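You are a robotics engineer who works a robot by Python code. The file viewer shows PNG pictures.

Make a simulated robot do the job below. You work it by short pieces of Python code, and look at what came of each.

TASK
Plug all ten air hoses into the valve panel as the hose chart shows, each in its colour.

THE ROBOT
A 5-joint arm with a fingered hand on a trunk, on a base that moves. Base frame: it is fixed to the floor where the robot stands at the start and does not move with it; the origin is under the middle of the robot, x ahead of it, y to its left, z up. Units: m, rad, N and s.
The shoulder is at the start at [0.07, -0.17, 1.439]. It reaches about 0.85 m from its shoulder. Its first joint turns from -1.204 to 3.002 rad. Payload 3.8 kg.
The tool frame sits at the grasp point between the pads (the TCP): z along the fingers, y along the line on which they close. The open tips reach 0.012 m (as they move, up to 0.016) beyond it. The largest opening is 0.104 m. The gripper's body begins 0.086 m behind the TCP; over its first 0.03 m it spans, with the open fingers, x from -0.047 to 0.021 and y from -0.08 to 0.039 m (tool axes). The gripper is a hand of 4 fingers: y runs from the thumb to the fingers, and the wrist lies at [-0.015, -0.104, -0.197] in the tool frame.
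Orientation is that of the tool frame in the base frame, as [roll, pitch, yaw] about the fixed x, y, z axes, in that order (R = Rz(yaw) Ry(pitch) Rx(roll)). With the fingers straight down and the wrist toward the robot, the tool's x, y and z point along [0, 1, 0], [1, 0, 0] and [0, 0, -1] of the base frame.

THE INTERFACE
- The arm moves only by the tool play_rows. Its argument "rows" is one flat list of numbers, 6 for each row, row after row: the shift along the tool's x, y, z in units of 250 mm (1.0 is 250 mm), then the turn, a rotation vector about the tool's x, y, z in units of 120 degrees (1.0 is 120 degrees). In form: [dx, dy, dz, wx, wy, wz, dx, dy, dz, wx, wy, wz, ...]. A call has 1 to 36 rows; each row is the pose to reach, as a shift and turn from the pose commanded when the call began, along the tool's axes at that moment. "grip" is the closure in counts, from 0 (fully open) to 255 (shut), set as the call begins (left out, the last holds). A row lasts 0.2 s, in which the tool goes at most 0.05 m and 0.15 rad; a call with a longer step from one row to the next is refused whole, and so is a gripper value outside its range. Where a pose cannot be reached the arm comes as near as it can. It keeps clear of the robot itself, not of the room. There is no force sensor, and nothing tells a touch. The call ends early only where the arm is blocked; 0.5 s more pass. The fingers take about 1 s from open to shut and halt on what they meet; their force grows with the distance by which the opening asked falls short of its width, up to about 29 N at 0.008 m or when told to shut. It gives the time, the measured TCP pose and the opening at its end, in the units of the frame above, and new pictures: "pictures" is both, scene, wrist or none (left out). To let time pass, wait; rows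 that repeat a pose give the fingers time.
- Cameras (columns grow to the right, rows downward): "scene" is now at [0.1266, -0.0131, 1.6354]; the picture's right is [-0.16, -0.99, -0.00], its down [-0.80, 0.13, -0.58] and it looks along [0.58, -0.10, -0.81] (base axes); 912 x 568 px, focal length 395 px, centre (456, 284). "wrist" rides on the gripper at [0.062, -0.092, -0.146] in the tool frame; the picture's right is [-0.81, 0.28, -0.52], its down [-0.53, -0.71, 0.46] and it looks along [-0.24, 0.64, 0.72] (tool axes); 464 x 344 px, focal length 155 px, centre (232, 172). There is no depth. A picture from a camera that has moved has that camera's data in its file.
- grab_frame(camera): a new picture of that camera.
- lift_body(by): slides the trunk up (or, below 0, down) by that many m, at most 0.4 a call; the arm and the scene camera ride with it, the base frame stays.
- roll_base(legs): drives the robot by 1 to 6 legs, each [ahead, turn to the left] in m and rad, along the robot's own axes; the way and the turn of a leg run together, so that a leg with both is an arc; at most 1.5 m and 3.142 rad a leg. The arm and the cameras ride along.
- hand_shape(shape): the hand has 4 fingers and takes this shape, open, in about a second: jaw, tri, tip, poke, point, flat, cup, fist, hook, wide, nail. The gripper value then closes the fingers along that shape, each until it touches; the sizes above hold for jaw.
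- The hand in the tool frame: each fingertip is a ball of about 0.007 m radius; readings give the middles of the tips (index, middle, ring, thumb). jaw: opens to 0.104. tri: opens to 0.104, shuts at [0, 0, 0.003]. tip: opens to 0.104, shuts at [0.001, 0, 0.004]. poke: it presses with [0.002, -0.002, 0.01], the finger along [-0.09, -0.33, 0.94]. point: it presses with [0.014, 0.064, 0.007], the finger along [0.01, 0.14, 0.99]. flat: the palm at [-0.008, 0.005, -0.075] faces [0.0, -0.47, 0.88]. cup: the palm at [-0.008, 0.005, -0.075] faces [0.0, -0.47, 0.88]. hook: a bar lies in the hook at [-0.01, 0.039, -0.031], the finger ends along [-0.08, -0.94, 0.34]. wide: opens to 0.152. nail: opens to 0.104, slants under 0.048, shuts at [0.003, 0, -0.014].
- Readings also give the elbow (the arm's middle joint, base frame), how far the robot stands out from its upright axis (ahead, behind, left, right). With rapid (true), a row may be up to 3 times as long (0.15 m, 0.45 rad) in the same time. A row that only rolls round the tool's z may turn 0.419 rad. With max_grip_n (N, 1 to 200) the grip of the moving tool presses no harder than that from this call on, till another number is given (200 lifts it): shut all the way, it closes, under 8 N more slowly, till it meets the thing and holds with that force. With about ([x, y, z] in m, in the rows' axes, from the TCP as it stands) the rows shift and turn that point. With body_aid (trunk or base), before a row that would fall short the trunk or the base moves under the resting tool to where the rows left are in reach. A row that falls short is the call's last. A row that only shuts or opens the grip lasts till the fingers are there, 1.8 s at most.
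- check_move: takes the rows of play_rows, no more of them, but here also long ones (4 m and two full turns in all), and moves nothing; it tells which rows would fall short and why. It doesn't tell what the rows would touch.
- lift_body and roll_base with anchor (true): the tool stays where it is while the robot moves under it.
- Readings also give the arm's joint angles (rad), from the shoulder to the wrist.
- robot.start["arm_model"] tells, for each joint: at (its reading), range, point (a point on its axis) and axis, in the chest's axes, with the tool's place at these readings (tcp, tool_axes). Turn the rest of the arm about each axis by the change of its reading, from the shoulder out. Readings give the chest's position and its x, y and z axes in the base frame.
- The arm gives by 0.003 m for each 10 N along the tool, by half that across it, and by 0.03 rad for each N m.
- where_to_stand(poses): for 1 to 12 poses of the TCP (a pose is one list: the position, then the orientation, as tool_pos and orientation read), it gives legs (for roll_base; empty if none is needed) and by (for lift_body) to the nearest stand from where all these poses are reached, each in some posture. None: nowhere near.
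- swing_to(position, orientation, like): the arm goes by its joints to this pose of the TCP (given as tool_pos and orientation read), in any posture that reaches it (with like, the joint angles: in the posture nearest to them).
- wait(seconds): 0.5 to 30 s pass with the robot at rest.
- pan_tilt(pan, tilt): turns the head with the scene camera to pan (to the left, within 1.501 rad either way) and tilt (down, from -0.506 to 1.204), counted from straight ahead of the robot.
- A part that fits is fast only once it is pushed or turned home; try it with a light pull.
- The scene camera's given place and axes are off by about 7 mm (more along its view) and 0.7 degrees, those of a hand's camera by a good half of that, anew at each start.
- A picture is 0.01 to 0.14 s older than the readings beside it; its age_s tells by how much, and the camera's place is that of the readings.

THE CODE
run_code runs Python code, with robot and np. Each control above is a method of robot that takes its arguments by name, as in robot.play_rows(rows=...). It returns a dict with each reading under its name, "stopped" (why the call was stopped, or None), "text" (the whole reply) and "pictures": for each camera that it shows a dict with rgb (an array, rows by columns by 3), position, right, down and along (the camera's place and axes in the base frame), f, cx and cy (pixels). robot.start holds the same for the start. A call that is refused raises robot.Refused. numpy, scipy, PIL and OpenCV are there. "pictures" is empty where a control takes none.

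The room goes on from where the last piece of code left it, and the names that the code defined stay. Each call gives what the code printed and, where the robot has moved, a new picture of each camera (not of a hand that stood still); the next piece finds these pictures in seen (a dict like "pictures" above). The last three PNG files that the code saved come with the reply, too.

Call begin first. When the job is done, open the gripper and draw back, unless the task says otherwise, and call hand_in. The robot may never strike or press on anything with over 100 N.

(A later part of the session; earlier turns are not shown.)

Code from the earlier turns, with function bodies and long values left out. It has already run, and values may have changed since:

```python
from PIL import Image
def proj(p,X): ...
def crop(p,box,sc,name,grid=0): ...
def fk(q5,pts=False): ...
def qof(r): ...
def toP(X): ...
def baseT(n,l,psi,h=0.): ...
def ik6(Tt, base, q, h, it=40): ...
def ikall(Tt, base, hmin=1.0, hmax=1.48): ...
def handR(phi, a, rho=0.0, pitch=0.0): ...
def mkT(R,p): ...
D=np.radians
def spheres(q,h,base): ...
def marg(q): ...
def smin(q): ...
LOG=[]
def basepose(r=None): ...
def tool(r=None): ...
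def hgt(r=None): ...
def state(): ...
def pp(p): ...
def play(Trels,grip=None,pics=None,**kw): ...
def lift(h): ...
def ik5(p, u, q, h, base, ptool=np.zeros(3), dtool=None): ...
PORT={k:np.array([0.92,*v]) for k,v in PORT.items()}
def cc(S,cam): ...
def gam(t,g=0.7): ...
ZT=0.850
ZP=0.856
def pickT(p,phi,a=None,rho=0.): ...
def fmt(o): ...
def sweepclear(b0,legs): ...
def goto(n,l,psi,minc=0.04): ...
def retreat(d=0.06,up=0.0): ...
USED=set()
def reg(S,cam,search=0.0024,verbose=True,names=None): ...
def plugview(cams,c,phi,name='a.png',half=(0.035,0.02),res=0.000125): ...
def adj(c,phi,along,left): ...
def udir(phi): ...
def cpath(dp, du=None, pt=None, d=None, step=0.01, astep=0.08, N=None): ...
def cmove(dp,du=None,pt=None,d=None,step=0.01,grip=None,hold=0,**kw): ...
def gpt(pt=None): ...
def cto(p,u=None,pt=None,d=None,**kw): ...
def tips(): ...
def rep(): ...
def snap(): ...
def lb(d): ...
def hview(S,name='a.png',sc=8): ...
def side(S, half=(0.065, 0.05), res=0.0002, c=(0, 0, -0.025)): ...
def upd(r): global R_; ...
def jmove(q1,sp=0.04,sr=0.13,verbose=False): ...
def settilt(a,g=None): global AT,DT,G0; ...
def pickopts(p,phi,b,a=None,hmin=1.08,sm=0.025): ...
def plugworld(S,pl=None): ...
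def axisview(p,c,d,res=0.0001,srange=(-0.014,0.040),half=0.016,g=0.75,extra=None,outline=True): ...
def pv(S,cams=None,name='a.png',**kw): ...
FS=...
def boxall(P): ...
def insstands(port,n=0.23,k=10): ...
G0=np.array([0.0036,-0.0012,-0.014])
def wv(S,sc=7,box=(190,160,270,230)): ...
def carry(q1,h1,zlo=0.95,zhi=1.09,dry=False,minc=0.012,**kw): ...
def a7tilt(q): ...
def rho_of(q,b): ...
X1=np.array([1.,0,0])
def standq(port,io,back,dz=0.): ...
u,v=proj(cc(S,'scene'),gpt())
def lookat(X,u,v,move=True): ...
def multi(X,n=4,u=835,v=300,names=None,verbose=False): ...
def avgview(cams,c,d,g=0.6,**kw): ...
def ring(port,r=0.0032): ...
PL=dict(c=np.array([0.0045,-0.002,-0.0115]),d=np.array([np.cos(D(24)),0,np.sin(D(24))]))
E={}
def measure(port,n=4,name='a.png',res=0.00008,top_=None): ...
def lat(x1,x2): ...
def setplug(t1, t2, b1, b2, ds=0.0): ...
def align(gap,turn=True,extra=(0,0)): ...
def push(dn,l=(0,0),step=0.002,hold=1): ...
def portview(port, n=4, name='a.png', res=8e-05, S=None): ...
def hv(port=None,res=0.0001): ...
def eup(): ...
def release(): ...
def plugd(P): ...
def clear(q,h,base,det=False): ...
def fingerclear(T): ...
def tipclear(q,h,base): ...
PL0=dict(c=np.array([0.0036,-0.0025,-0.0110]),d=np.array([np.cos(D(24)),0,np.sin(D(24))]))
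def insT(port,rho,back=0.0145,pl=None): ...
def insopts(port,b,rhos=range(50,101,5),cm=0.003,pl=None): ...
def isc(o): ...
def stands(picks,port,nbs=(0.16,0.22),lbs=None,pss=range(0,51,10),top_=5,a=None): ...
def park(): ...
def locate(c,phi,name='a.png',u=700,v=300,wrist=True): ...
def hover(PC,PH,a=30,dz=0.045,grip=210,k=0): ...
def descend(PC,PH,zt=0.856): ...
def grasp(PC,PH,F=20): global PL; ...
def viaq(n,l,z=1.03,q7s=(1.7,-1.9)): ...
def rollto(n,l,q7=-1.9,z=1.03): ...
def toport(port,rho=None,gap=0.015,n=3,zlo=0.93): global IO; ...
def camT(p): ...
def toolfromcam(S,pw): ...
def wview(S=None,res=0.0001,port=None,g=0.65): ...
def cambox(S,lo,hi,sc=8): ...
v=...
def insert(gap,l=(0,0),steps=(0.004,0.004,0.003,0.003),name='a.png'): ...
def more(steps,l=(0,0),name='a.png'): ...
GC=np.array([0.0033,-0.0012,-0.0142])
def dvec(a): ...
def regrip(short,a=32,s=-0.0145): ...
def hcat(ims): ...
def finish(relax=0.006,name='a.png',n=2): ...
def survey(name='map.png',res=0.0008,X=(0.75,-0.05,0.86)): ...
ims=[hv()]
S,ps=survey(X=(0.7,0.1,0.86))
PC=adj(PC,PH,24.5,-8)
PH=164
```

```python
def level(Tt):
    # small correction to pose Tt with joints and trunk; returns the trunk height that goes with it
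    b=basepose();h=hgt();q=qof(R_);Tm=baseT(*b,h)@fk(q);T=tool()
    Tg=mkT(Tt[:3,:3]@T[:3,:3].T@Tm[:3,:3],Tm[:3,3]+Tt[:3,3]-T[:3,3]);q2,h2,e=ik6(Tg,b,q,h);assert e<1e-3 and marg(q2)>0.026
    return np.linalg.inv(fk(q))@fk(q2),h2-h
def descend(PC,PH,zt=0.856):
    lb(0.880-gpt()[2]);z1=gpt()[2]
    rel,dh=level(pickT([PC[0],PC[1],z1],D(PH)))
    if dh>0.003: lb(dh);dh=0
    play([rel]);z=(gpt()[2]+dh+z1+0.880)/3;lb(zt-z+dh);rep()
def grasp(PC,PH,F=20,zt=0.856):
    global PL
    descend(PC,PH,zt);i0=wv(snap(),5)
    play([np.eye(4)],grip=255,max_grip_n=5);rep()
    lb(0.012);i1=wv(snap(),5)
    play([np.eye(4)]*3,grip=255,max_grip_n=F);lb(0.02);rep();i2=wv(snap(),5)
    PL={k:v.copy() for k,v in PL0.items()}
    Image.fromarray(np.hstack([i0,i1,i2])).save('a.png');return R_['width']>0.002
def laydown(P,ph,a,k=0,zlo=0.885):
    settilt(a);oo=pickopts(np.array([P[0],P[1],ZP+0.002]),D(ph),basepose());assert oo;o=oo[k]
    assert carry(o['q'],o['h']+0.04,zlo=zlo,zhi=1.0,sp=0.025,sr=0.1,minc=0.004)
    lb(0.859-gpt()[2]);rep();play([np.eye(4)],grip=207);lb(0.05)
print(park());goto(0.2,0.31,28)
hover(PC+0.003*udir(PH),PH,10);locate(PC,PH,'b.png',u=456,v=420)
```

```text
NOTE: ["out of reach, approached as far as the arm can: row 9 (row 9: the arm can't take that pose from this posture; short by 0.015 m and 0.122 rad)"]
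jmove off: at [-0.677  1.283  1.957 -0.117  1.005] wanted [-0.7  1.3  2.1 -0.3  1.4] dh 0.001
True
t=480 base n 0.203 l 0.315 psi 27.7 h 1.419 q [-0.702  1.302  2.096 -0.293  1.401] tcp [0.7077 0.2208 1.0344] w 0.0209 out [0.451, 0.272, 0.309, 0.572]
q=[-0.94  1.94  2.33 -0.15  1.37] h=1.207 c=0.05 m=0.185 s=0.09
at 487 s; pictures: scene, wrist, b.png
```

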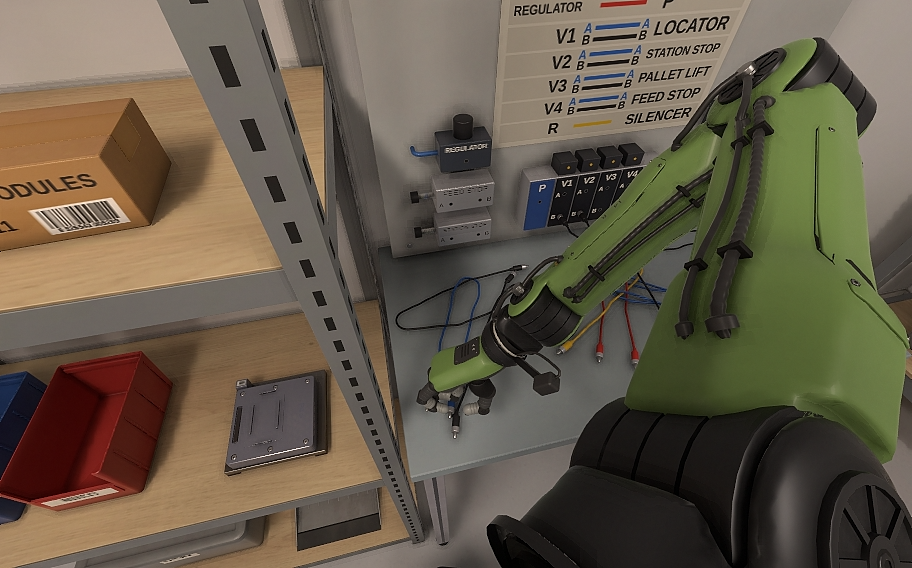

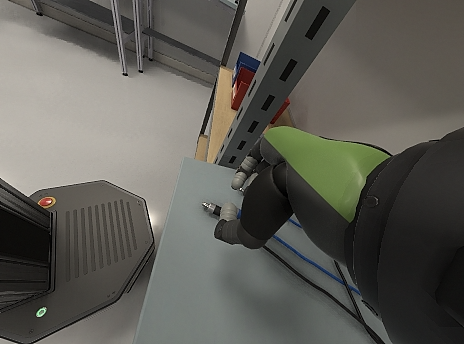

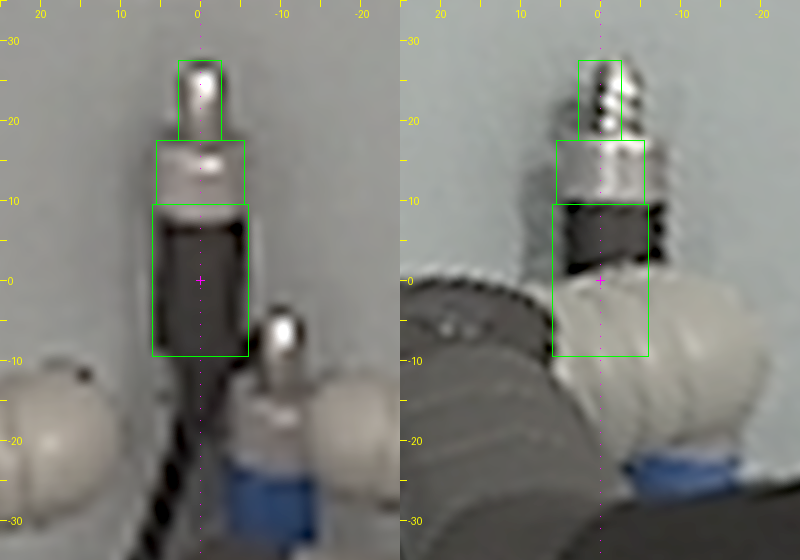

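```python
ok=grasp(adj(PC,PH,4,-0.5),PH,F=10);print(ok)
if ok:
    laydown((0.625,0.16),145,10)
    PC=adj((0.625,0.16),145,-3,0);PH=145
    hover(PC,PH,30,dz=0.06);locate(PC,PH,'b.png',u=456,v=420)
```

```text
G [0.5716 0.2683 0.8575] phi 164.1 pitch 0.1 ytilt -0.2 h 1.203 w 0.0207 tips [ 0.0028  0.0163 -0.0144  0.0016 -0.0181 -0.0154] tipz [0.8577 0.8586]
G [0.5711 0.2685 0.8577] phi 164.1 pitch 0.2 ytilt -0.1 h 1.203 w 0.0107 tips [ 0.0034  0.0105 -0.0144  0.0025 -0.0132 -0.0154] tipz [0.8581 0.8589]
G [0.5707 0.2657 0.8876] phi 164.1 pitch 0.2 ytilt -0.1 h 1.236 w 0.0064 tips [ 0.0042  0.0089 -0.0139  0.0025 -0.0132 -0.0154] tipz [0.8876 0.8888]
True
G [0.6258 0.1597 0.8587] phi 145.3 pitch -0.0 ytilt -0.0 h 1.291 w 0.0064 tips [ 0.0042  0.0089 -0.0139  0.0025 -0.0132 -0.0154] tipz [0.8587 0.8599]
q=[-1.02  1.67  1.78  0.48  1.58] h=1.257 c=0.036 m=0.136 s=0.119
at 507 s; pictures: scene, wrist, a.png, b.png
```

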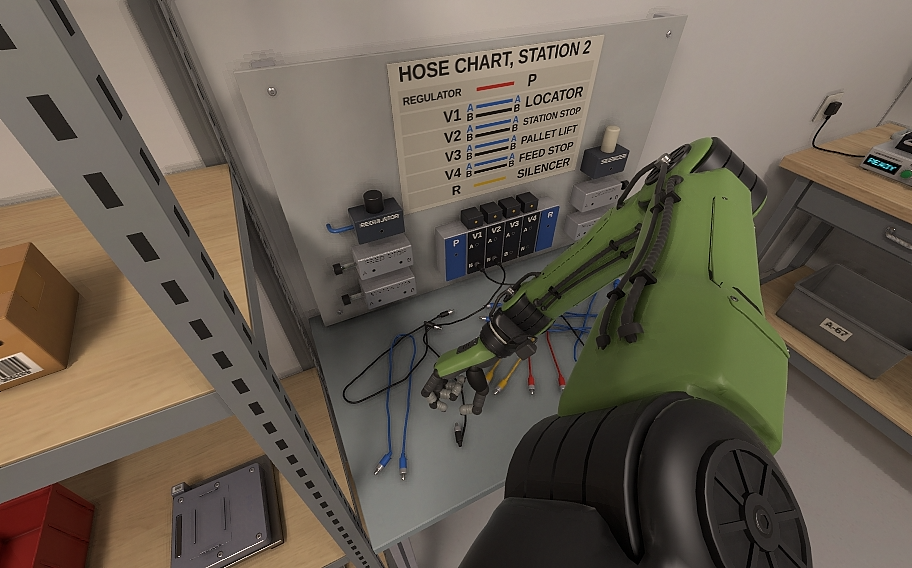

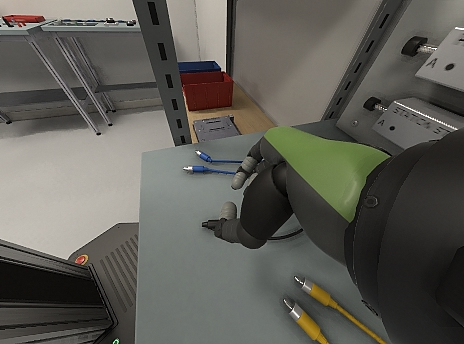

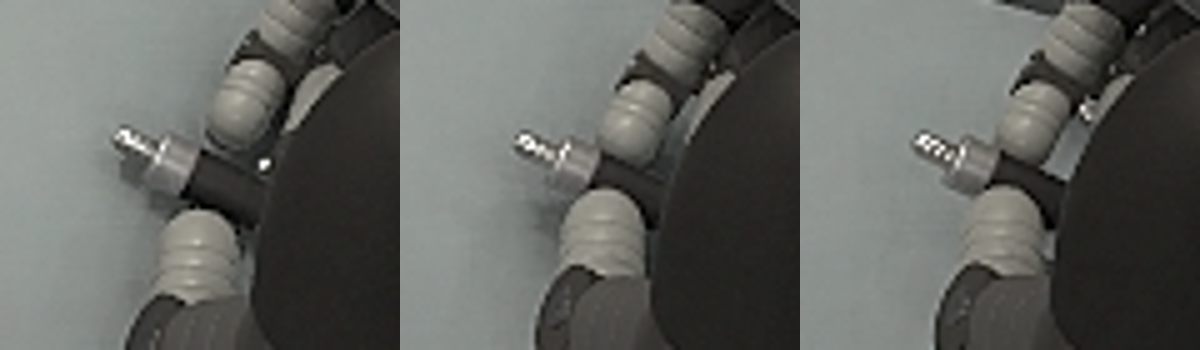

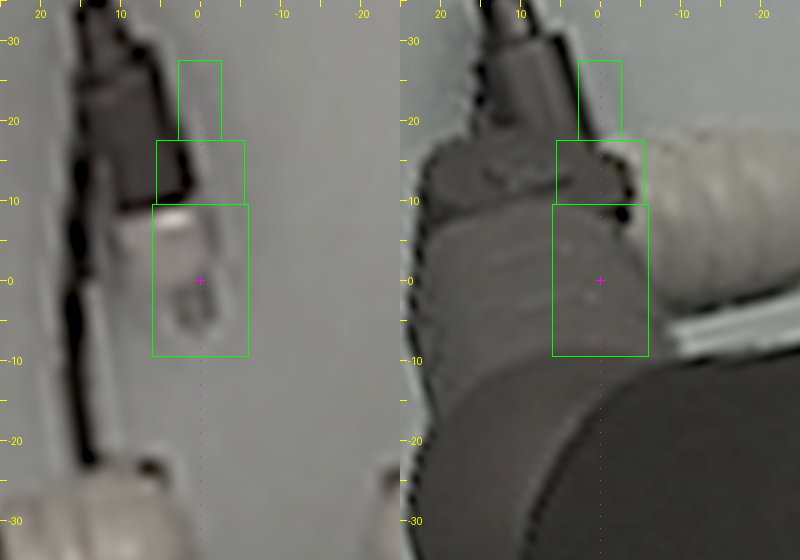

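```python
S=snap();a=crop(gam(S['scene']['rgb'],.7),(400,320,520,460),6,None);b_=crop(gam(S['wrist']['rgb'],.7),(180,150,320,290),6,None);hcat([np.array(a),np.array(b_)]).save('a.png')
for l in LOG[-9:]: print(l['clock'],toP(l['tool_pos']),l['width'],np.array(l['fingertips'])[[0,3]].ravel())
```

```text
497.9 [0.6262 0.1599 0.8828] 0.0064 [ 0.0042  0.0089 -0.0139  0.0025 -0.0132 -0.0154]
499.0 [0.6274 0.16   0.8443] 0.0064 [ 0.0042  0.0089 -0.0139  0.0025 -0.0132 -0.0154]
500.4 [0.6274 0.1596 0.8439] 0.0195 [ 0.0028  0.0171 -0.0139  0.0034 -0.0188 -0.0148]
501.5 [0.6281 0.1584 0.8952] 0.0198 [ 0.0028  0.0171 -0.0139  0.0034 -0.0188 -0.0148]
502.6 [0.6258 0.1596 0.9239] 0.0198 [ 0.0028  0.0171 -0.0139  0.0034 -0.0188 -0.0148]
503.6 [0.6269 0.1636 0.9577] 0.0198 [ 0.0028  0.0171 -0.0139  0.0034 -0.0188 -0.0148]
504.5 [0.6263 0.1638 0.9452] 0.0198 [ 0.0028  0.0171 -0.0139  0.0034 -0.0188 -0.0148]
505.6 [0.6264 0.165  0.9034] 0.0198 [ 0.0028  0.0171 -0.0139  0.0034 -0.0188 -0.0148]
506.7 [0.6262 0.1647 0.903 ] 0.0198 [ 0.0028  0.0171 -0.0139  0.0034 -0.0188 -0.0148]
at 507 s; pictures: a.png
```

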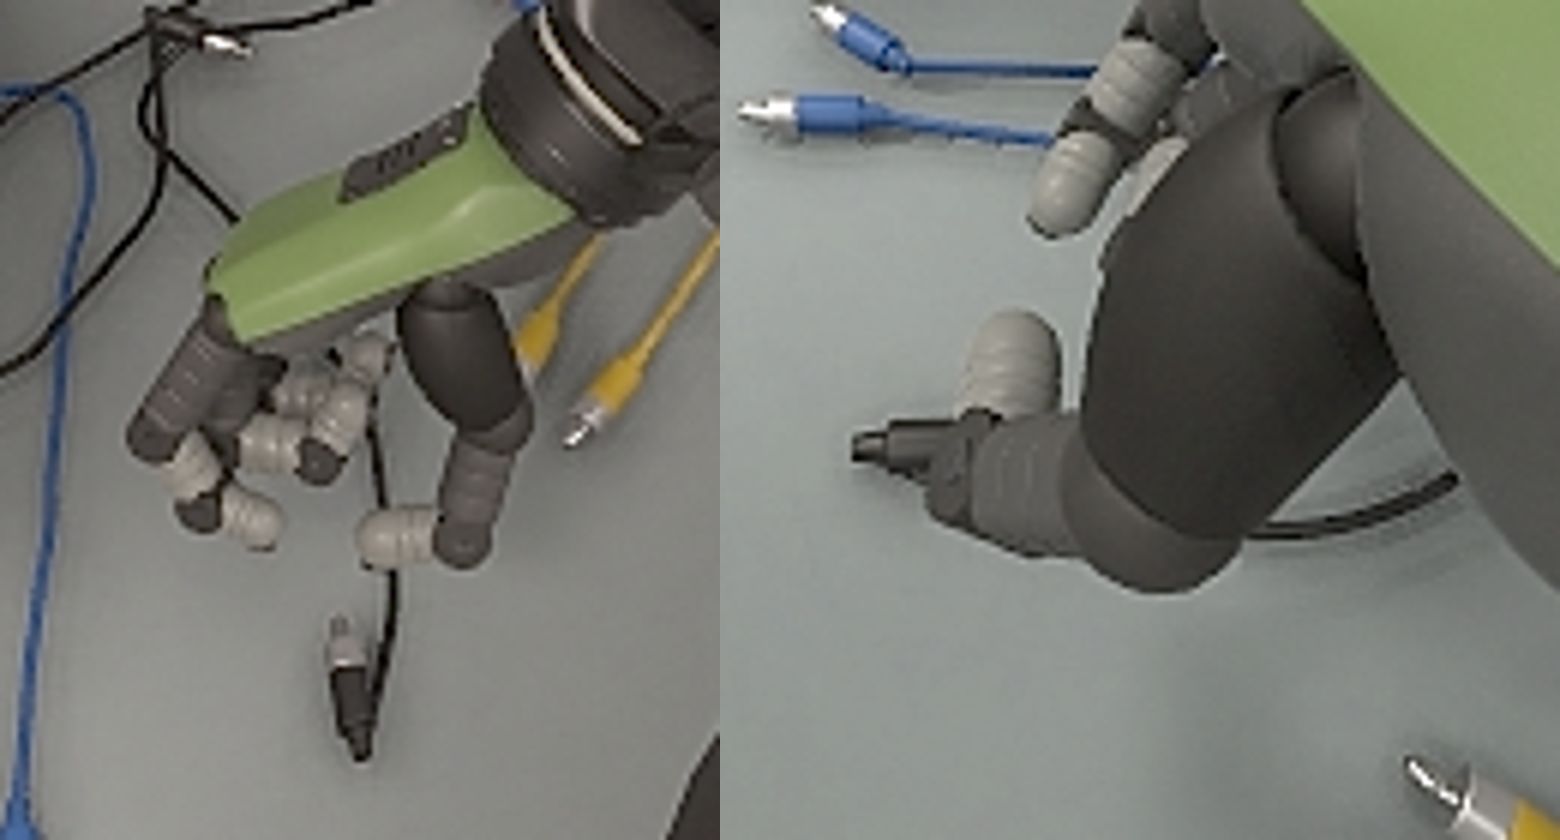

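```python
PC=adj(PC,PH,19.5,7.7);PH=160.4;print(PC)
def turnq(P,phi_t,a,sgn,b=None,q0=None):
    # posture that holds the plug (direction sgn*tool d) level at P, pointing to phi_t, with the least drop
    b=b or basepose();best=None
    for rho in range(-40,61,5):
        for q,h in ikall(pickT(P,D(phi_t)+(np.pi if sgn<0 else 0),D(a),D(rho)),b,1.05,1.46):
            if marg(q)>0.06 and smin(q)>0.03 and q[1]>0.9 and q[0]<0:
                T=baseT(*b,h)@fk(q);S=np.vstack([np.c_[FS[:,:3]@T[:3,:3].T+T[:3,3],FS[:,3]],spheres(q,h,b)]);drop=ZT+0.002-(S[:,2]-S[:,3]).min()
                if clear(q,h+drop,b)>0.001 and (best is None or drop<best['drop']): best=dict(q=q,h=h,drop=drop,rho=rho,m=marg(q),s=smin(q))
    return best
settilt(5)
tail=PC+0.017*udir(PH)
for ph in(90,110,130,150,170,190):
    o_=turnq(tail+0.022*udir(ph)+[0,0,0.002],ph,5,-1);print(ph,fmt(o_) if o_ else None)
print([fmt(x) for x in pickopts(PC+[0,0,.002],D(PH),basepose())])
```

```text
[0.6071 0.1632 0.856 ]
90 None
110 None
130 None
150 None
170 None
190 None
['q=[-1.06  1.66  2.    0.05  1.07] h=1.291 c=0.051 m=0.087 s=0.111']
at 507 s; pictures: none, as the robot has not moved
```

```python
def lowest(q,h,b):
    T=baseT(*b,h)@fk(q);S=np.vstack([np.c_[FS[:,:3]@T[:3,:3].T+T[:3,3],FS[:,3]],spheres(q,h,b)]);return (S[:,2]-S[:,3]).min()
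def turnopts(P,phi_t,a,sgn,b=None,pitches=(0,)):
    b=b or basepose();out=[]
    for pit in pitches:
      for rho in range(-40,100,5):
        R=handR(D(phi_t)+(np.pi if sgn<0 else 0),D(a),D(rho),D(pit));Tt=mkT(R,P-R@G0)
        for q,h in ikall(Tt,b,1.0,1.46):
            if marg(q)>0.05 and smin(q)>0.02:
                drop=ZT+0.001-lowest(q,h,b)
                if clear(q,h+drop,b)>0.0: out.append(dict(q=q,h=h,drop=drop,rho=rho,pit=pit,m=marg(q),s=smin(q)))
    return sorted(out,key=lambda o:o['drop'])
for ph in(70,90,110,130,150,170,190):
    o_=turnopts(tail+0.022*udir(ph)+[0,0,0.002],ph,5,-1,pitches=(0,15,30));print(ph,len(o_),[fmt(x) for x in o_[:2]])
```

```text
70 1 ['q=[-0.54  0.29  2.18 -1.26 -1.99] h=1.349 drop=0.026 rho=60 pit=15 m=0.333 s=0.02']
90 2 ['q=[-0.49  0.27  2.26 -1.54 -2.44] h=1.327 drop=0.023 rho=55 pit=0 m=0.254 s=0.022', 'q=[-0.82  0.5   2.23 -0.64 -1.89] h=1.313 drop=0.032 rho=75 pit=30 m=0.281 s=0.022']
110 10 ['q=[-1.09  1.32  2.34 -0.44 -1.41] h=1.265 drop=0.027 rho=65 pit=30 m=0.066 s=0.073', 'q=[-1.05  1.15  2.34 -0.45 -1.55] h=1.267 drop=0.03 rho=70 pit=30 m=0.103 s=0.07']
130 14 ['q=[-1.08  1.12  2.15 -0.06 -1.83] h=1.284 drop=0.035 rho=80 pit=30 m=0.07 s=0.101', 'q=[-1.07  1.11  2.3  -0.43 -2.01] h=1.274 drop=0.036 rho=75 pit=15 m=0.078 s=0.073']
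150 8 ['q=[-1.09  1.11  2.22 -0.35 -2.45] h=1.286 drop=0.037 rho=75 pit=0 m=0.058 s=0.081', 'q=[-1.07  1.02  2.15 -0.21 -2.52] h=1.292 drop=0.04 rho=80 pit=0 m=0.081 s=0.09']
170 2 ['q=[-0.39  0.29  1.9  -1.65  2.36] h=1.426 drop=0.008 rho=20 pit=0 m=0.362 s=0.025', 'q=[-1.09  1.17  1.89  0.43 -2.61] h=1.268 drop=0.046 rho=95 pit=0 m=0.058 s=0.126']
190 3 ['q=[-0.45  0.42  2.27 -1.9   2.09] h=1.323 drop=0.006 rho=15 pit=0 m=0.107 s=0.034', 'q=[-0.29  0.31  1.84 -1.85  1.91] h=1.417 drop=0.006 rho=15 pit=15 m=0.159 s=0.028']
at 507 s; pictures: none, as the robot has not moved
```

```python
b=basepose()
for ps in(-50,-35,-20,-5,10):
  for ph in(150,170):
    for P in(tail+0.022*udir(ph)+[0,0,0.002],):
      o_=[x for a in(5,20) for x in turnopts(P,ph,a,-1,(b[0],b[1],D(ps))) if x['drop']<0.009 and x['q'][4]>0];o_.sort(key=lambda x:-x['s']);print(ps,ph,len(o_),[fmt(x) for x in o_[:1]])
for ph in(70,100,130,160,175,190):
    print(ph,[fmt(x) for x in pickopts(tail+0.03*udir(ph-90)+[0,0,0.006],D(ph),b,D(15),sm=0.01)])
```

```text
-50 150 0 []
-50 170 0 []
-35 150 0 []
-35 170 0 []
-20 150 0 []
-20 170 0 []
-5 150 0 []
-5 170 0 []
10 150 0 []
10 170 0 []
70 []
100 ['q=[-0.89  1.18  2.2  -0.62  1.58] h=1.295 c=0.051 m=0.265 s=0.044']
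130 ['q=[-0.98  1.5   2.1  -0.2   1.48] h=1.282 c=0.051 m=0.171 s=0.089']
160 ['q=[-1.04  1.79  2.02  0.16  1.3 ] h=1.265 c=0.051 m=0.108 s=0.114']
175 []
190 []
at 507 s; pictures: none, as the robot has not moved
```

```python
hover(PC,PH,10)
ok=grasp(adj(PC,PH,-2,0),PH,F=10);print(ok)
S=snap();u,v=proj(cc(S,'scene'),gpt());crop(gam(S['scene']['rgb'],.7),(u-50,v-60,u+50,v+50),6,'b.png');
```

```text
Traceback (most recent call last):
  File "code79", line 2, in <module>
    hover(PC,PH,10)
    ~~~~~^^^^^^^^^^
  File "code58", line 3, in hover
    settilt(a);oo=pickopts(PC+[0,0,0.002],D(PH),basepose());assert oo,'no pick posture';o=oo[k];print(fmt(o))
                                                                   ^^
AssertionError: no pick posture
at 507 s; pictures: none, as the robot has not moved
```

```python
hover(PC,PH,5)
ok=grasp(adj(PC,PH,-2,0),PH,F=10);print(ok)
S=snap();u,v=proj(cc(S,'scene'),gpt());crop(gam(S['scene']['rgb'],.7),(u-50,v-60,u+50,v+50),6,'b.png');
```

```text
q=[-1.06  1.66  2.    0.05  1.07] h=1.291 c=0.051 m=0.087 s=0.111
G [0.6082 0.1613 0.8566] phi 160.8 pitch -0.1 ytilt 0.1 h 1.289 w 0.0203 tips [ 0.0028  0.0171 -0.0139  0.0029 -0.0173 -0.0157] tipz [0.8564 0.8581]
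G [0.6074 0.1631 0.8572] phi 160.9 pitch 0.0 ytilt 0.3 h 1.288 w 0.0123 tips [ 0.0034  0.0117 -0.0146  0.0024 -0.0135 -0.0148] tipz [0.8578 0.8578]
G [0.6084 0.1603 0.8869] phi 160.8 pitch -0.1 ytilt 0.1 h 1.320 w 0.0072 tips [ 0.0039  0.0105 -0.014   0.0035 -0.0136 -0.0141] tipz [0.8869 0.8869]
True
at 516 s; pictures: scene, wrist, a.png, b.png
```

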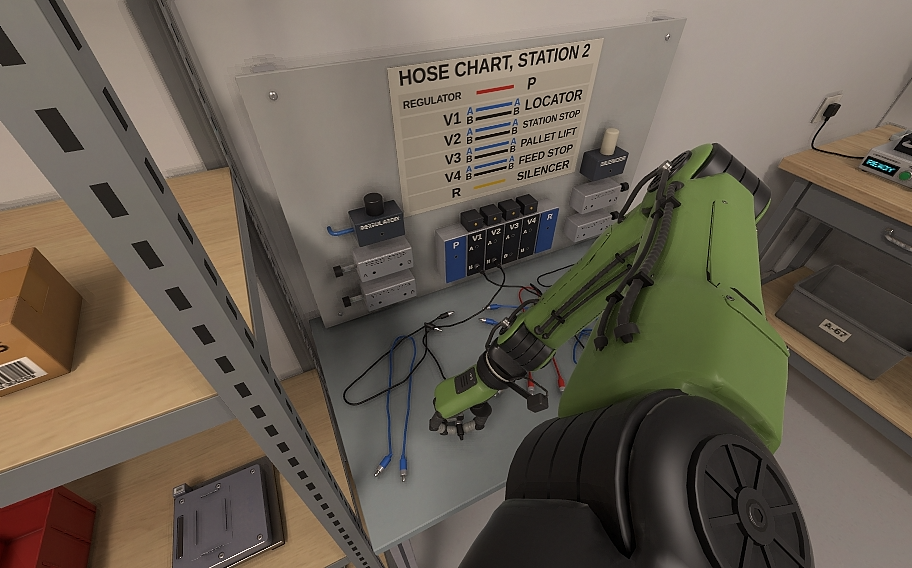

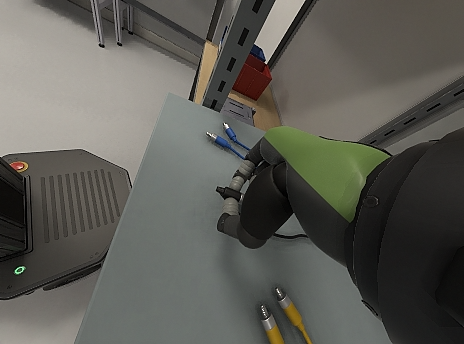

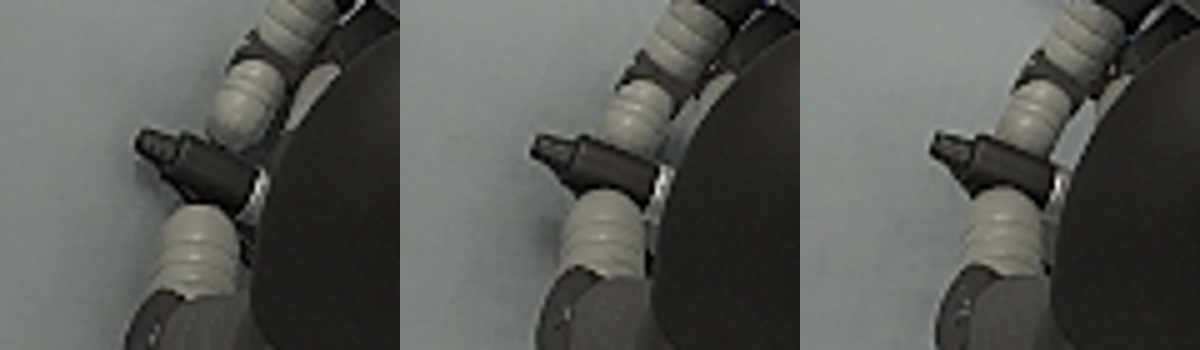

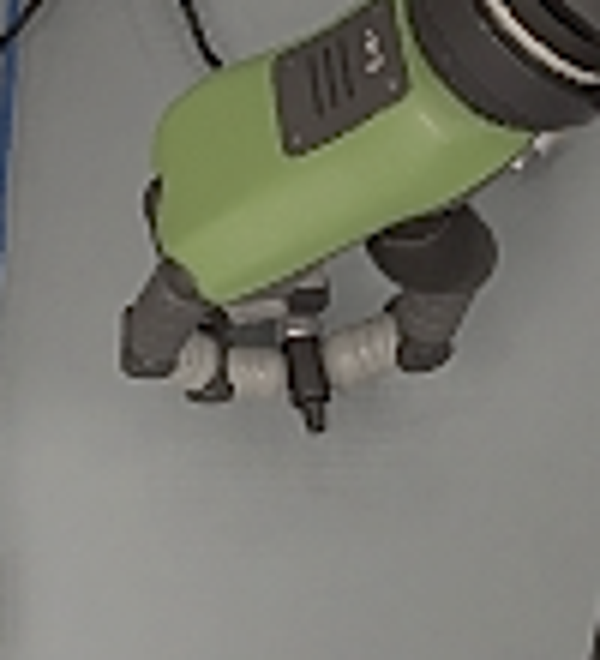

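```python
lb(0.859-gpt()[2]);play([np.eye(4)],grip=200);lb(0.07)
upd(robot.hand_shape(shape='point'));print(R_['fingertips'],R_['width'])
play([np.eye(4)],grip=0);print(R_['fingertips'])
locate(PC,PH-180,'a.png',u=456,v=420);state()
```

```text
[[0.0142, 0.0645, -0.0011], [-0.01, -0.0085, -0.0521], [-0.0248, -0.0109, -0.0592], [0.0198, 0.0337, -0.0278]] 0.0
[[0.0138, 0.0625, 0.0], [-0.01, -0.0077, -0.057], [-0.0258, -0.0091, -0.0628], [0.0178, 0.0303, -0.0259]]
t=522 base n 0.203 l 0.315 psi 27.7 h 1.363 q [-1.065  1.658  1.988  0.068  1.059] tcp [0.6099 0.162  0.9153] w 0.0958 out [0.35, 0.272, 0.309, 0.574]
at 522 s; pictures: scene, wrist, a.png
```

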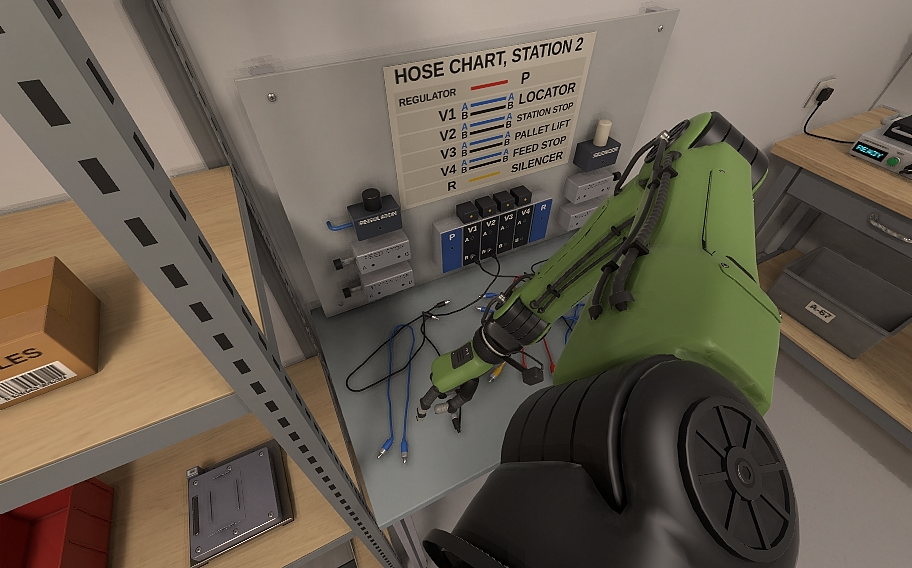

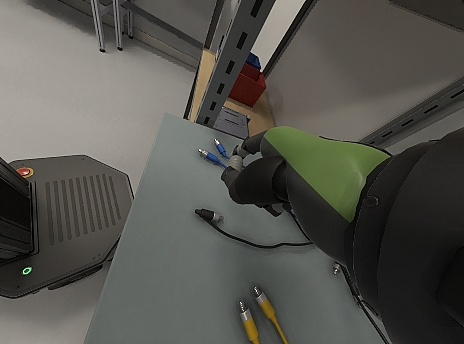

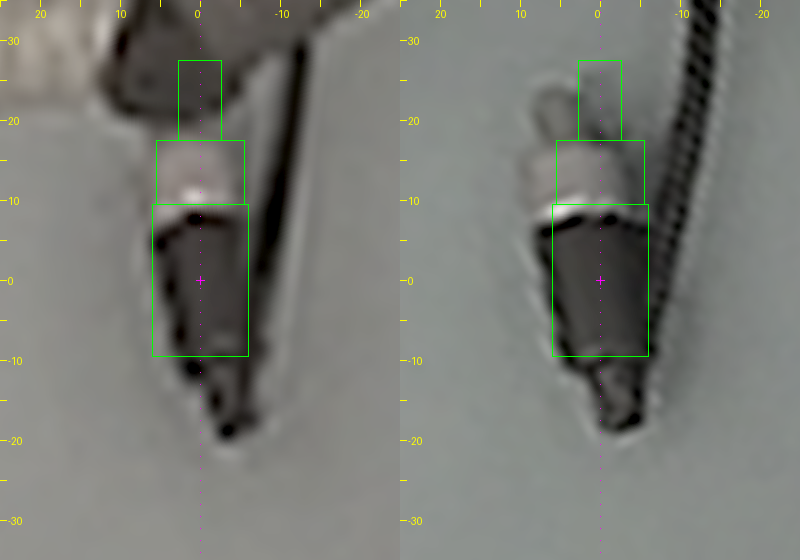

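```python
FT=np.array([0.0138,0.0625,0.0]);Z1=np.array([0,0,1.])
def ppath(points,pt,d,step=0.004):
    # move tool point pt through panel-frame points, tool direction d kept, roll about it free
    q=qof(R_);b=basepose();h=hgt();T=baseT(*b,h)@fk(q);off=T[:3,:3]@pt+T[:3,3]-gpt(pt);u0=T[:3,:3]@d;Ti=np.linalg.inv(fk(q));rel=[];p0=gpt(pt);qs=[]
    for p in points:
        N=max(1,int(np.ceil(np.linalg.norm(p-p0)/step)))
        for i in range(1,N+1):
            q2,e=ik5(p0+(p-p0)*i/N+off,u0,q,h,b,pt,d);assert e<1e-4 and marg(q2)>0.026,('ik',e,q2);q=q2;rel.append(Ti@fk(q));qs.append(q)
        p0=np.array(p)
    return rel,qs
def loc(al,lt,z): p=adj(PC,PH-180,al,lt);p[2]=z;return p
start=loc(20,-5.5,0.860)
opts=[]
for ph in range(90,171,10):
    R=handR(D(ph),D(5));Tt=mkT(R,start-R@FT)
    for q,h in ikall(Tt,basepose(),1.1,1.42):
        if marg(q)>0.1: opts.append((smin(q),ph,q,h));print(ph,np.round(q,2),round(h,3),round(smin(q),3))
_,ph,q,h=[x for x in opts if x[1]==130][0]
settilt(5);print(carry(q,h+0.04,zlo=0.89,zhi=1.05));print(gpt(FT)-start)
arc=[loc(17,1,0.8595)]+[loc(-14+r*np.cos(D(t)),-2.5+r*np.sin(D(t)),0.8585) for t,r in zip(np.arange(20,141,10),np.linspace(28,24,13))]
```

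```text
110 [-0.91  0.87  1.98 -0.42  1.03] 1.393 0.046
120 [-0.98  1.05  1.96 -0.28  1.07] 1.377 0.067
130 [-1.03  1.19  1.92 -0.13  1.06] 1.367 0.085
True
[-0.0009 -0.0005  0.0385]
at 526 s; pictures: scene, wrist
```

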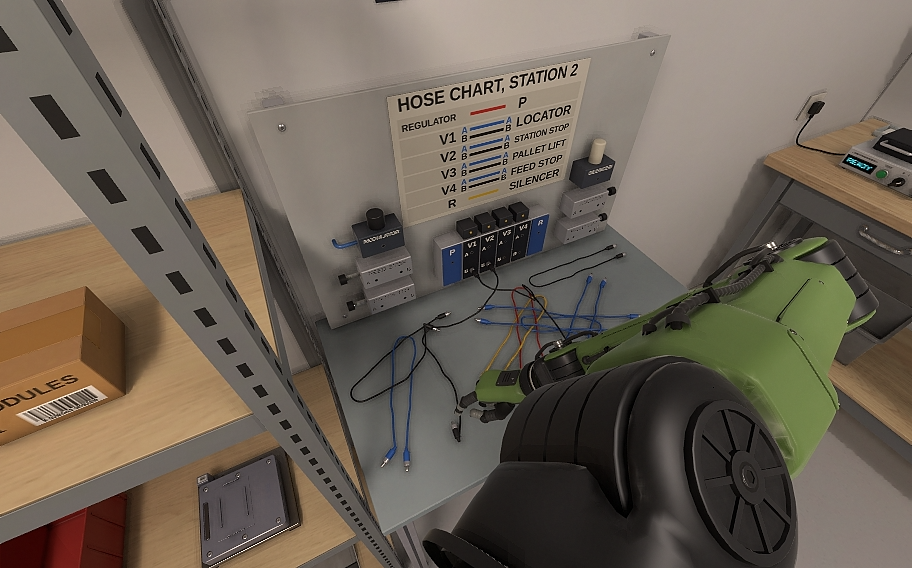

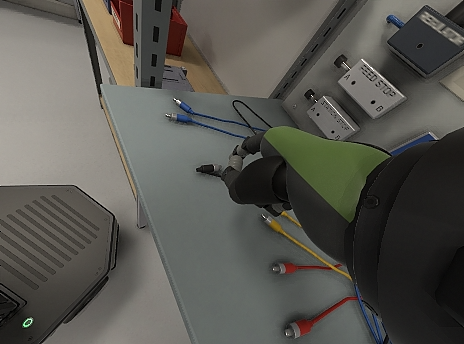

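```python
lb(0.872-gpt(FT)[2]);e=start-gpt(FT);rel,qs=ppath([gpt(FT)+[e[0],e[1],0]],FT,Z1);play(rel);lb(0.860-(gpt(FT)[2]+0.872)/2);print(gpt(FT)-start)
rel,qs=ppath(arc,FT,Z1);print(len(rel),qs[-1],min(smin(q) for q in qs));play(rel);print(gpt(FT)-arc[-1]);lb(0.08)
PC=loc(-19,-3.5,ZP)+0.017*udir(145);PH=145
S=snap();plugview([reg(S,'scene',verbose=False),cc(S,'wrist')],PC,PH,half=(0.045,0.035),res=0.00016);
```

```text
[ 0.0003 -0.0019  0.0004]
29 [-0.9896  0.8609  2.1469 -0.5064  0.9325] 0.01649217398199279
[-0.0016  0.0016 -0.001 ]
at 536 s; pictures: scene, wrist, a.png
```

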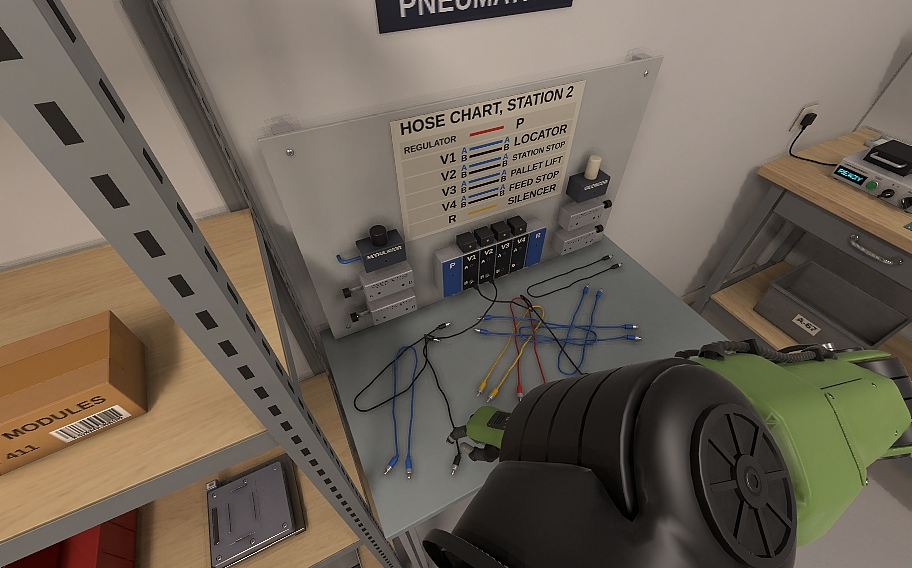

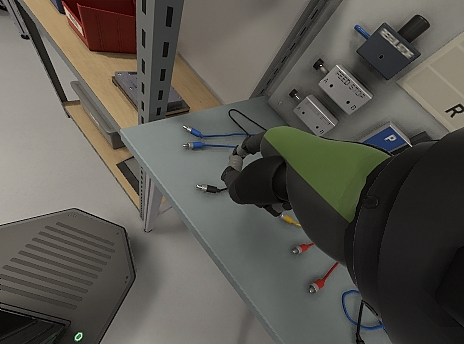

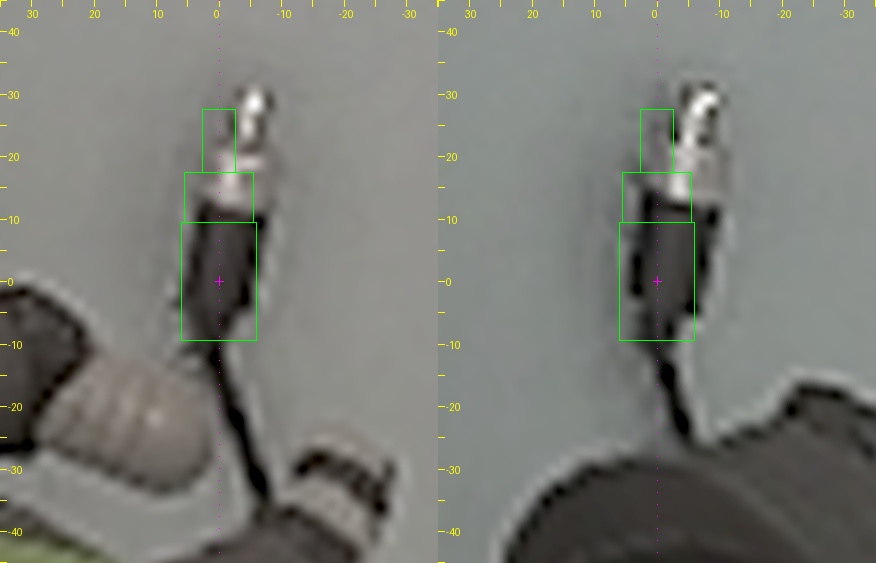

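```python
PC=adj(PC,PH,4,-1.2);PH=134
upd(robot.hand_shape(shape='nail'));play([np.eye(4)],grip=210)
hover(PC,PH,30,dz=0.06);locate(PC,PH,'b.png',u=456,v=420)
ok=grasp(adj(PC,PH,-1,0),PH);print(ok)
```

```text
q=[-1.05  1.46  1.97  0.19  1.51] h=1.284 c=0.036 m=0.097 s=0.116
G [0.5724 0.1805 0.8574] phi 134.1 pitch 0.0 ytilt 0.1 h 1.282 w 0.0189 tips [ 0.0035  0.0158 -0.0152  0.0037 -0.0162 -0.0156] tipz [0.8584 0.8588]
G [0.5723 0.1821 0.8572] phi 134.2 pitch 0.1 ytilt 0.2 h 1.282 w 0.0107 tips [ 0.0034  0.0114 -0.0135  0.004  -0.0131 -0.0145] tipz [0.8567 0.8578]
G [0.5724 0.1785 0.8886] phi 134.3 pitch 0.1 ytilt -0.0 h 1.314 w 0.0074 tips [ 0.004   0.0093 -0.0137  0.0028 -0.0125 -0.0155] tipz [0.8886 0.8895]
True
at 550 s; pictures: scene, wrist, b.png, a.png
```

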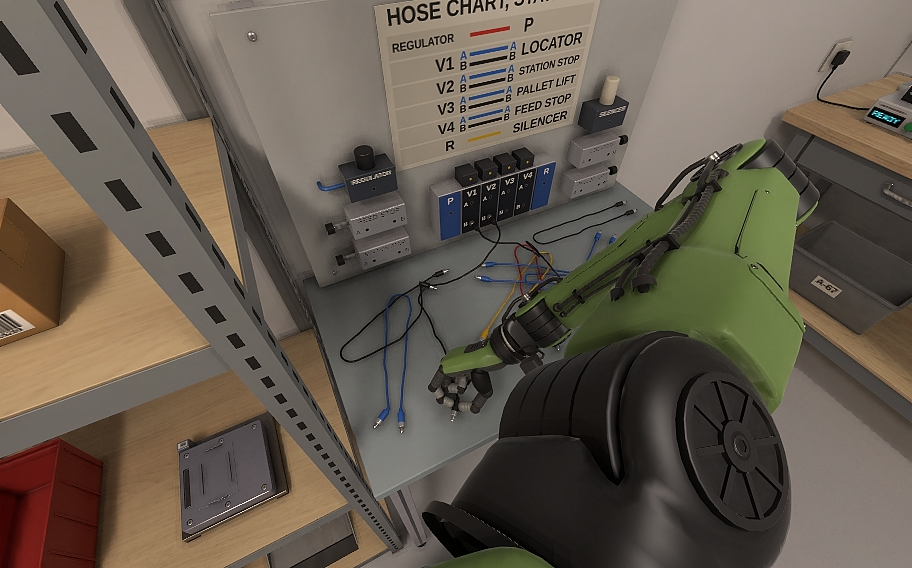

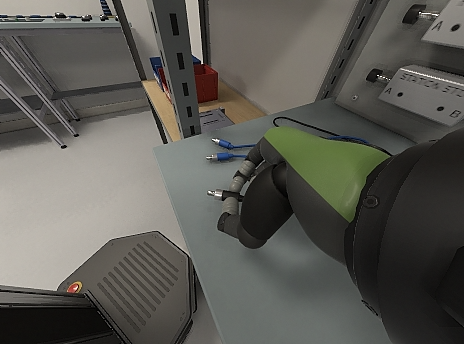

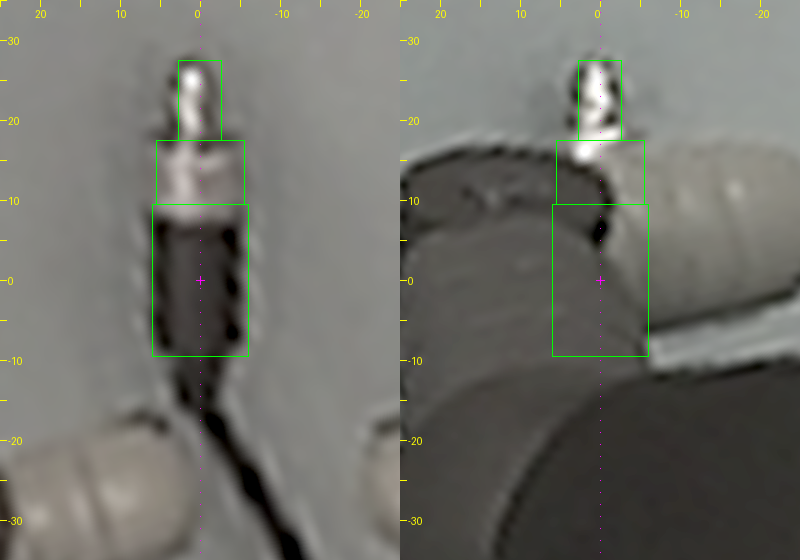

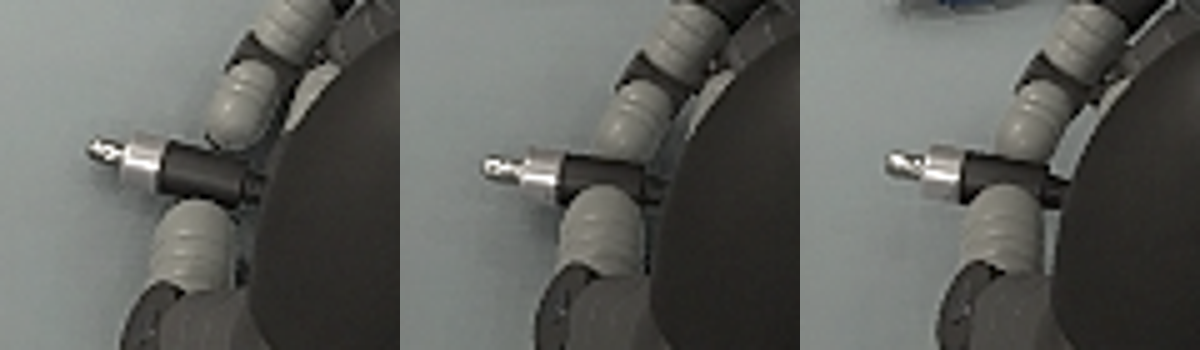

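```python
PL['c']=np.array([0.003,-0.0022,-0.0112])
rollto(0.72,0.13,z=1.02)
toport('SB');
```

```text
via [-1.05  1.8   2.   -0.3   0.  ] h 1.44 [0.7102 0.1313 1.02  ] tilt 29
rho=75 q=[-0.81  1.96  1.42  0.52 -1.77] h=1.182 c=0.017 fc=0.05 vis=11.043 m=0.341 s=0.093
tip gap 13.2 mm; port at x1 -2.4 x2 0.0; dir [ 1.     -0.0005  0.0048] e [-0.5955 -0.8033] [-0.8844  0.4667] reg shift [ 1.1 -0.5 -1.2] w 0.0049
at 573 s; pictures: scene, wrist, a.png
```

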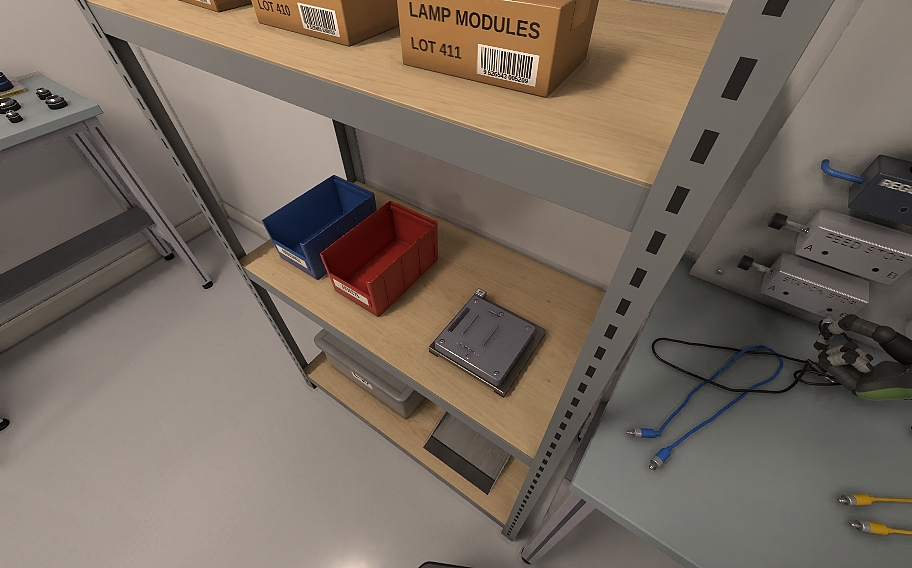

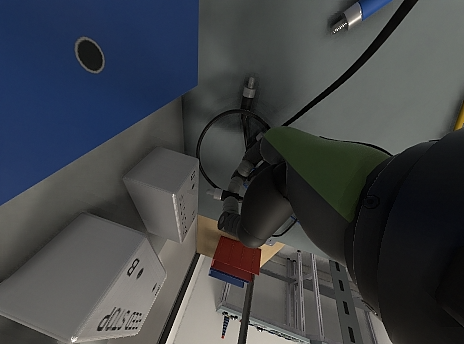

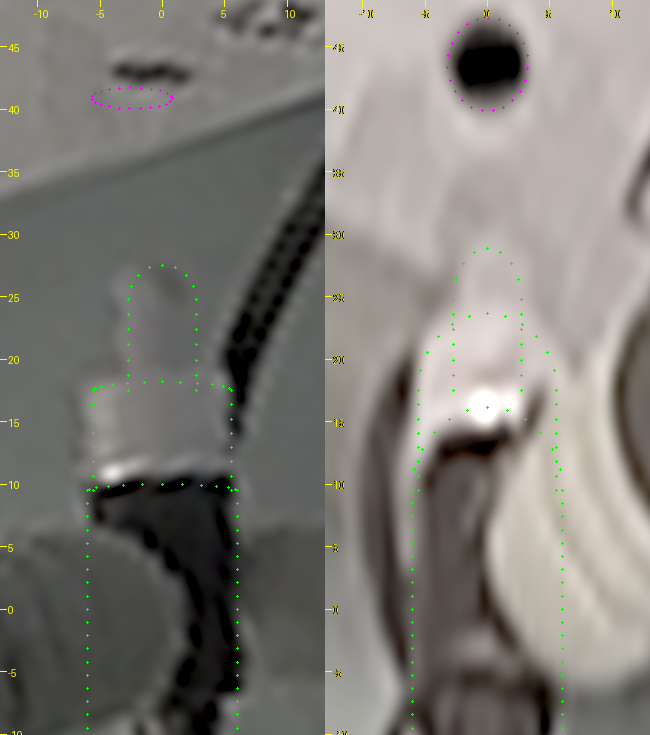

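```python
def portseen(dx1,ds):
    # the hole is seen this far (mm) from its overlay in the wrist view: the hand is off by the opposite
    sh=-(lat(dx1,0)+ds*1e-3*E['d']);E['c']=E['c']+sh;E['T']=E['T'].copy();E['T'][:3,3]+=sh
setplug(-0.7,-0.8,-0.2,0.5,0);portseen(1.6,2.0);align(0.003);measure('SB',3);
```

```text
plug in hand [ 0.0033 -0.0027 -0.0118] a 27.8 b 0.6
move [12.3 -0.5  0.6]
tip gap 2.6 mm; port at x1 0.0 x2 -0.4; dir [ 1.     -0.0018 -0.005 ] e [-0.6249 -0.7807] [-0.8819  0.4714] reg shift [ 0.7 -0.1 -0.8] w 0.0049
at 577 s; pictures: scene, wrist, a.png
```

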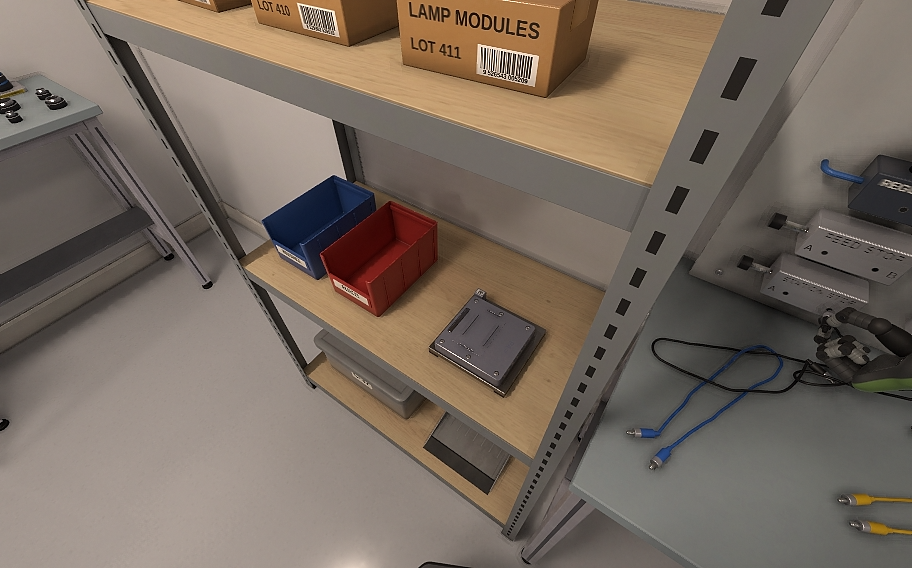

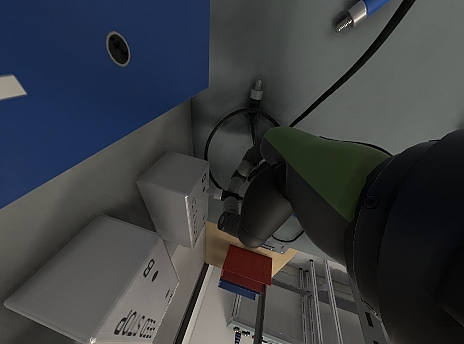

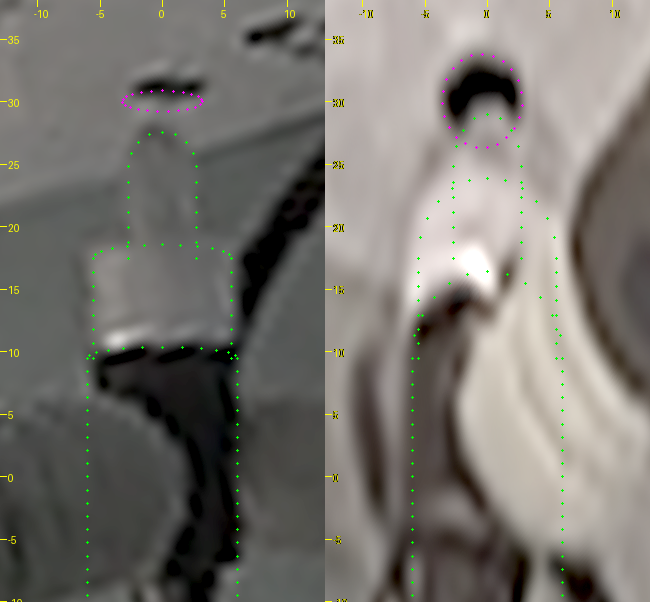

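```python
def insert(gap,l=(0,0),steps=(0.003,0.003,0.003,0.002,0.002),name='a.png',F=30):
    ims=[];push(gap+0.001,l);push(0.002);ims.append(wview())
    play([np.eye(4)]*3,grip=255,max_grip_n=F)
    for dn in steps:
        push(dn);ims.append(wview())
    if name: hcat(ims).save(name)
    print(clear(qof(R_),hgt(),basepose(),True))
def push(dn,l=(0,0),step=0.002,hold=1):
    tp=PL['c']+0.025*PL['d'];cmove(X1*dn+lat(*l),None,tp,PL['d'],step=step,hold=hold)
    x=gpt(tp+0.0025*PL['d'])-PORT[E['port']];print('push %.1f -> tip'%(dn*1e3),np.round(x*1e3,1),'w',R_['width'])
insert(0.0035,(0.5,-0.4))
```

```text
push 4.5 -> tip [ 1.1 -0.7 -1.2] w 0.0047
push 2.0 -> tip [ 3.1 -1.2 -0.8] w 0.005
push 3.0 -> tip [ 5.4 -1.1 -1.9] w 0.0022
push 3.0 -> tip [ 5.5 -0.6 -0.6] w 0.0023
push 3.0 -> tip [ 7.8  1.1 -0.4] w 0.0025
push 2.0 -> tip [ 9.5  0.3 -1.2] w 0.0028
push 2.0 -> tip [10.1  2.3 -2. ] w 0.0028
(0.0242, 'valve', 0)
at 584 s; pictures: scene, wrist, a.png
```

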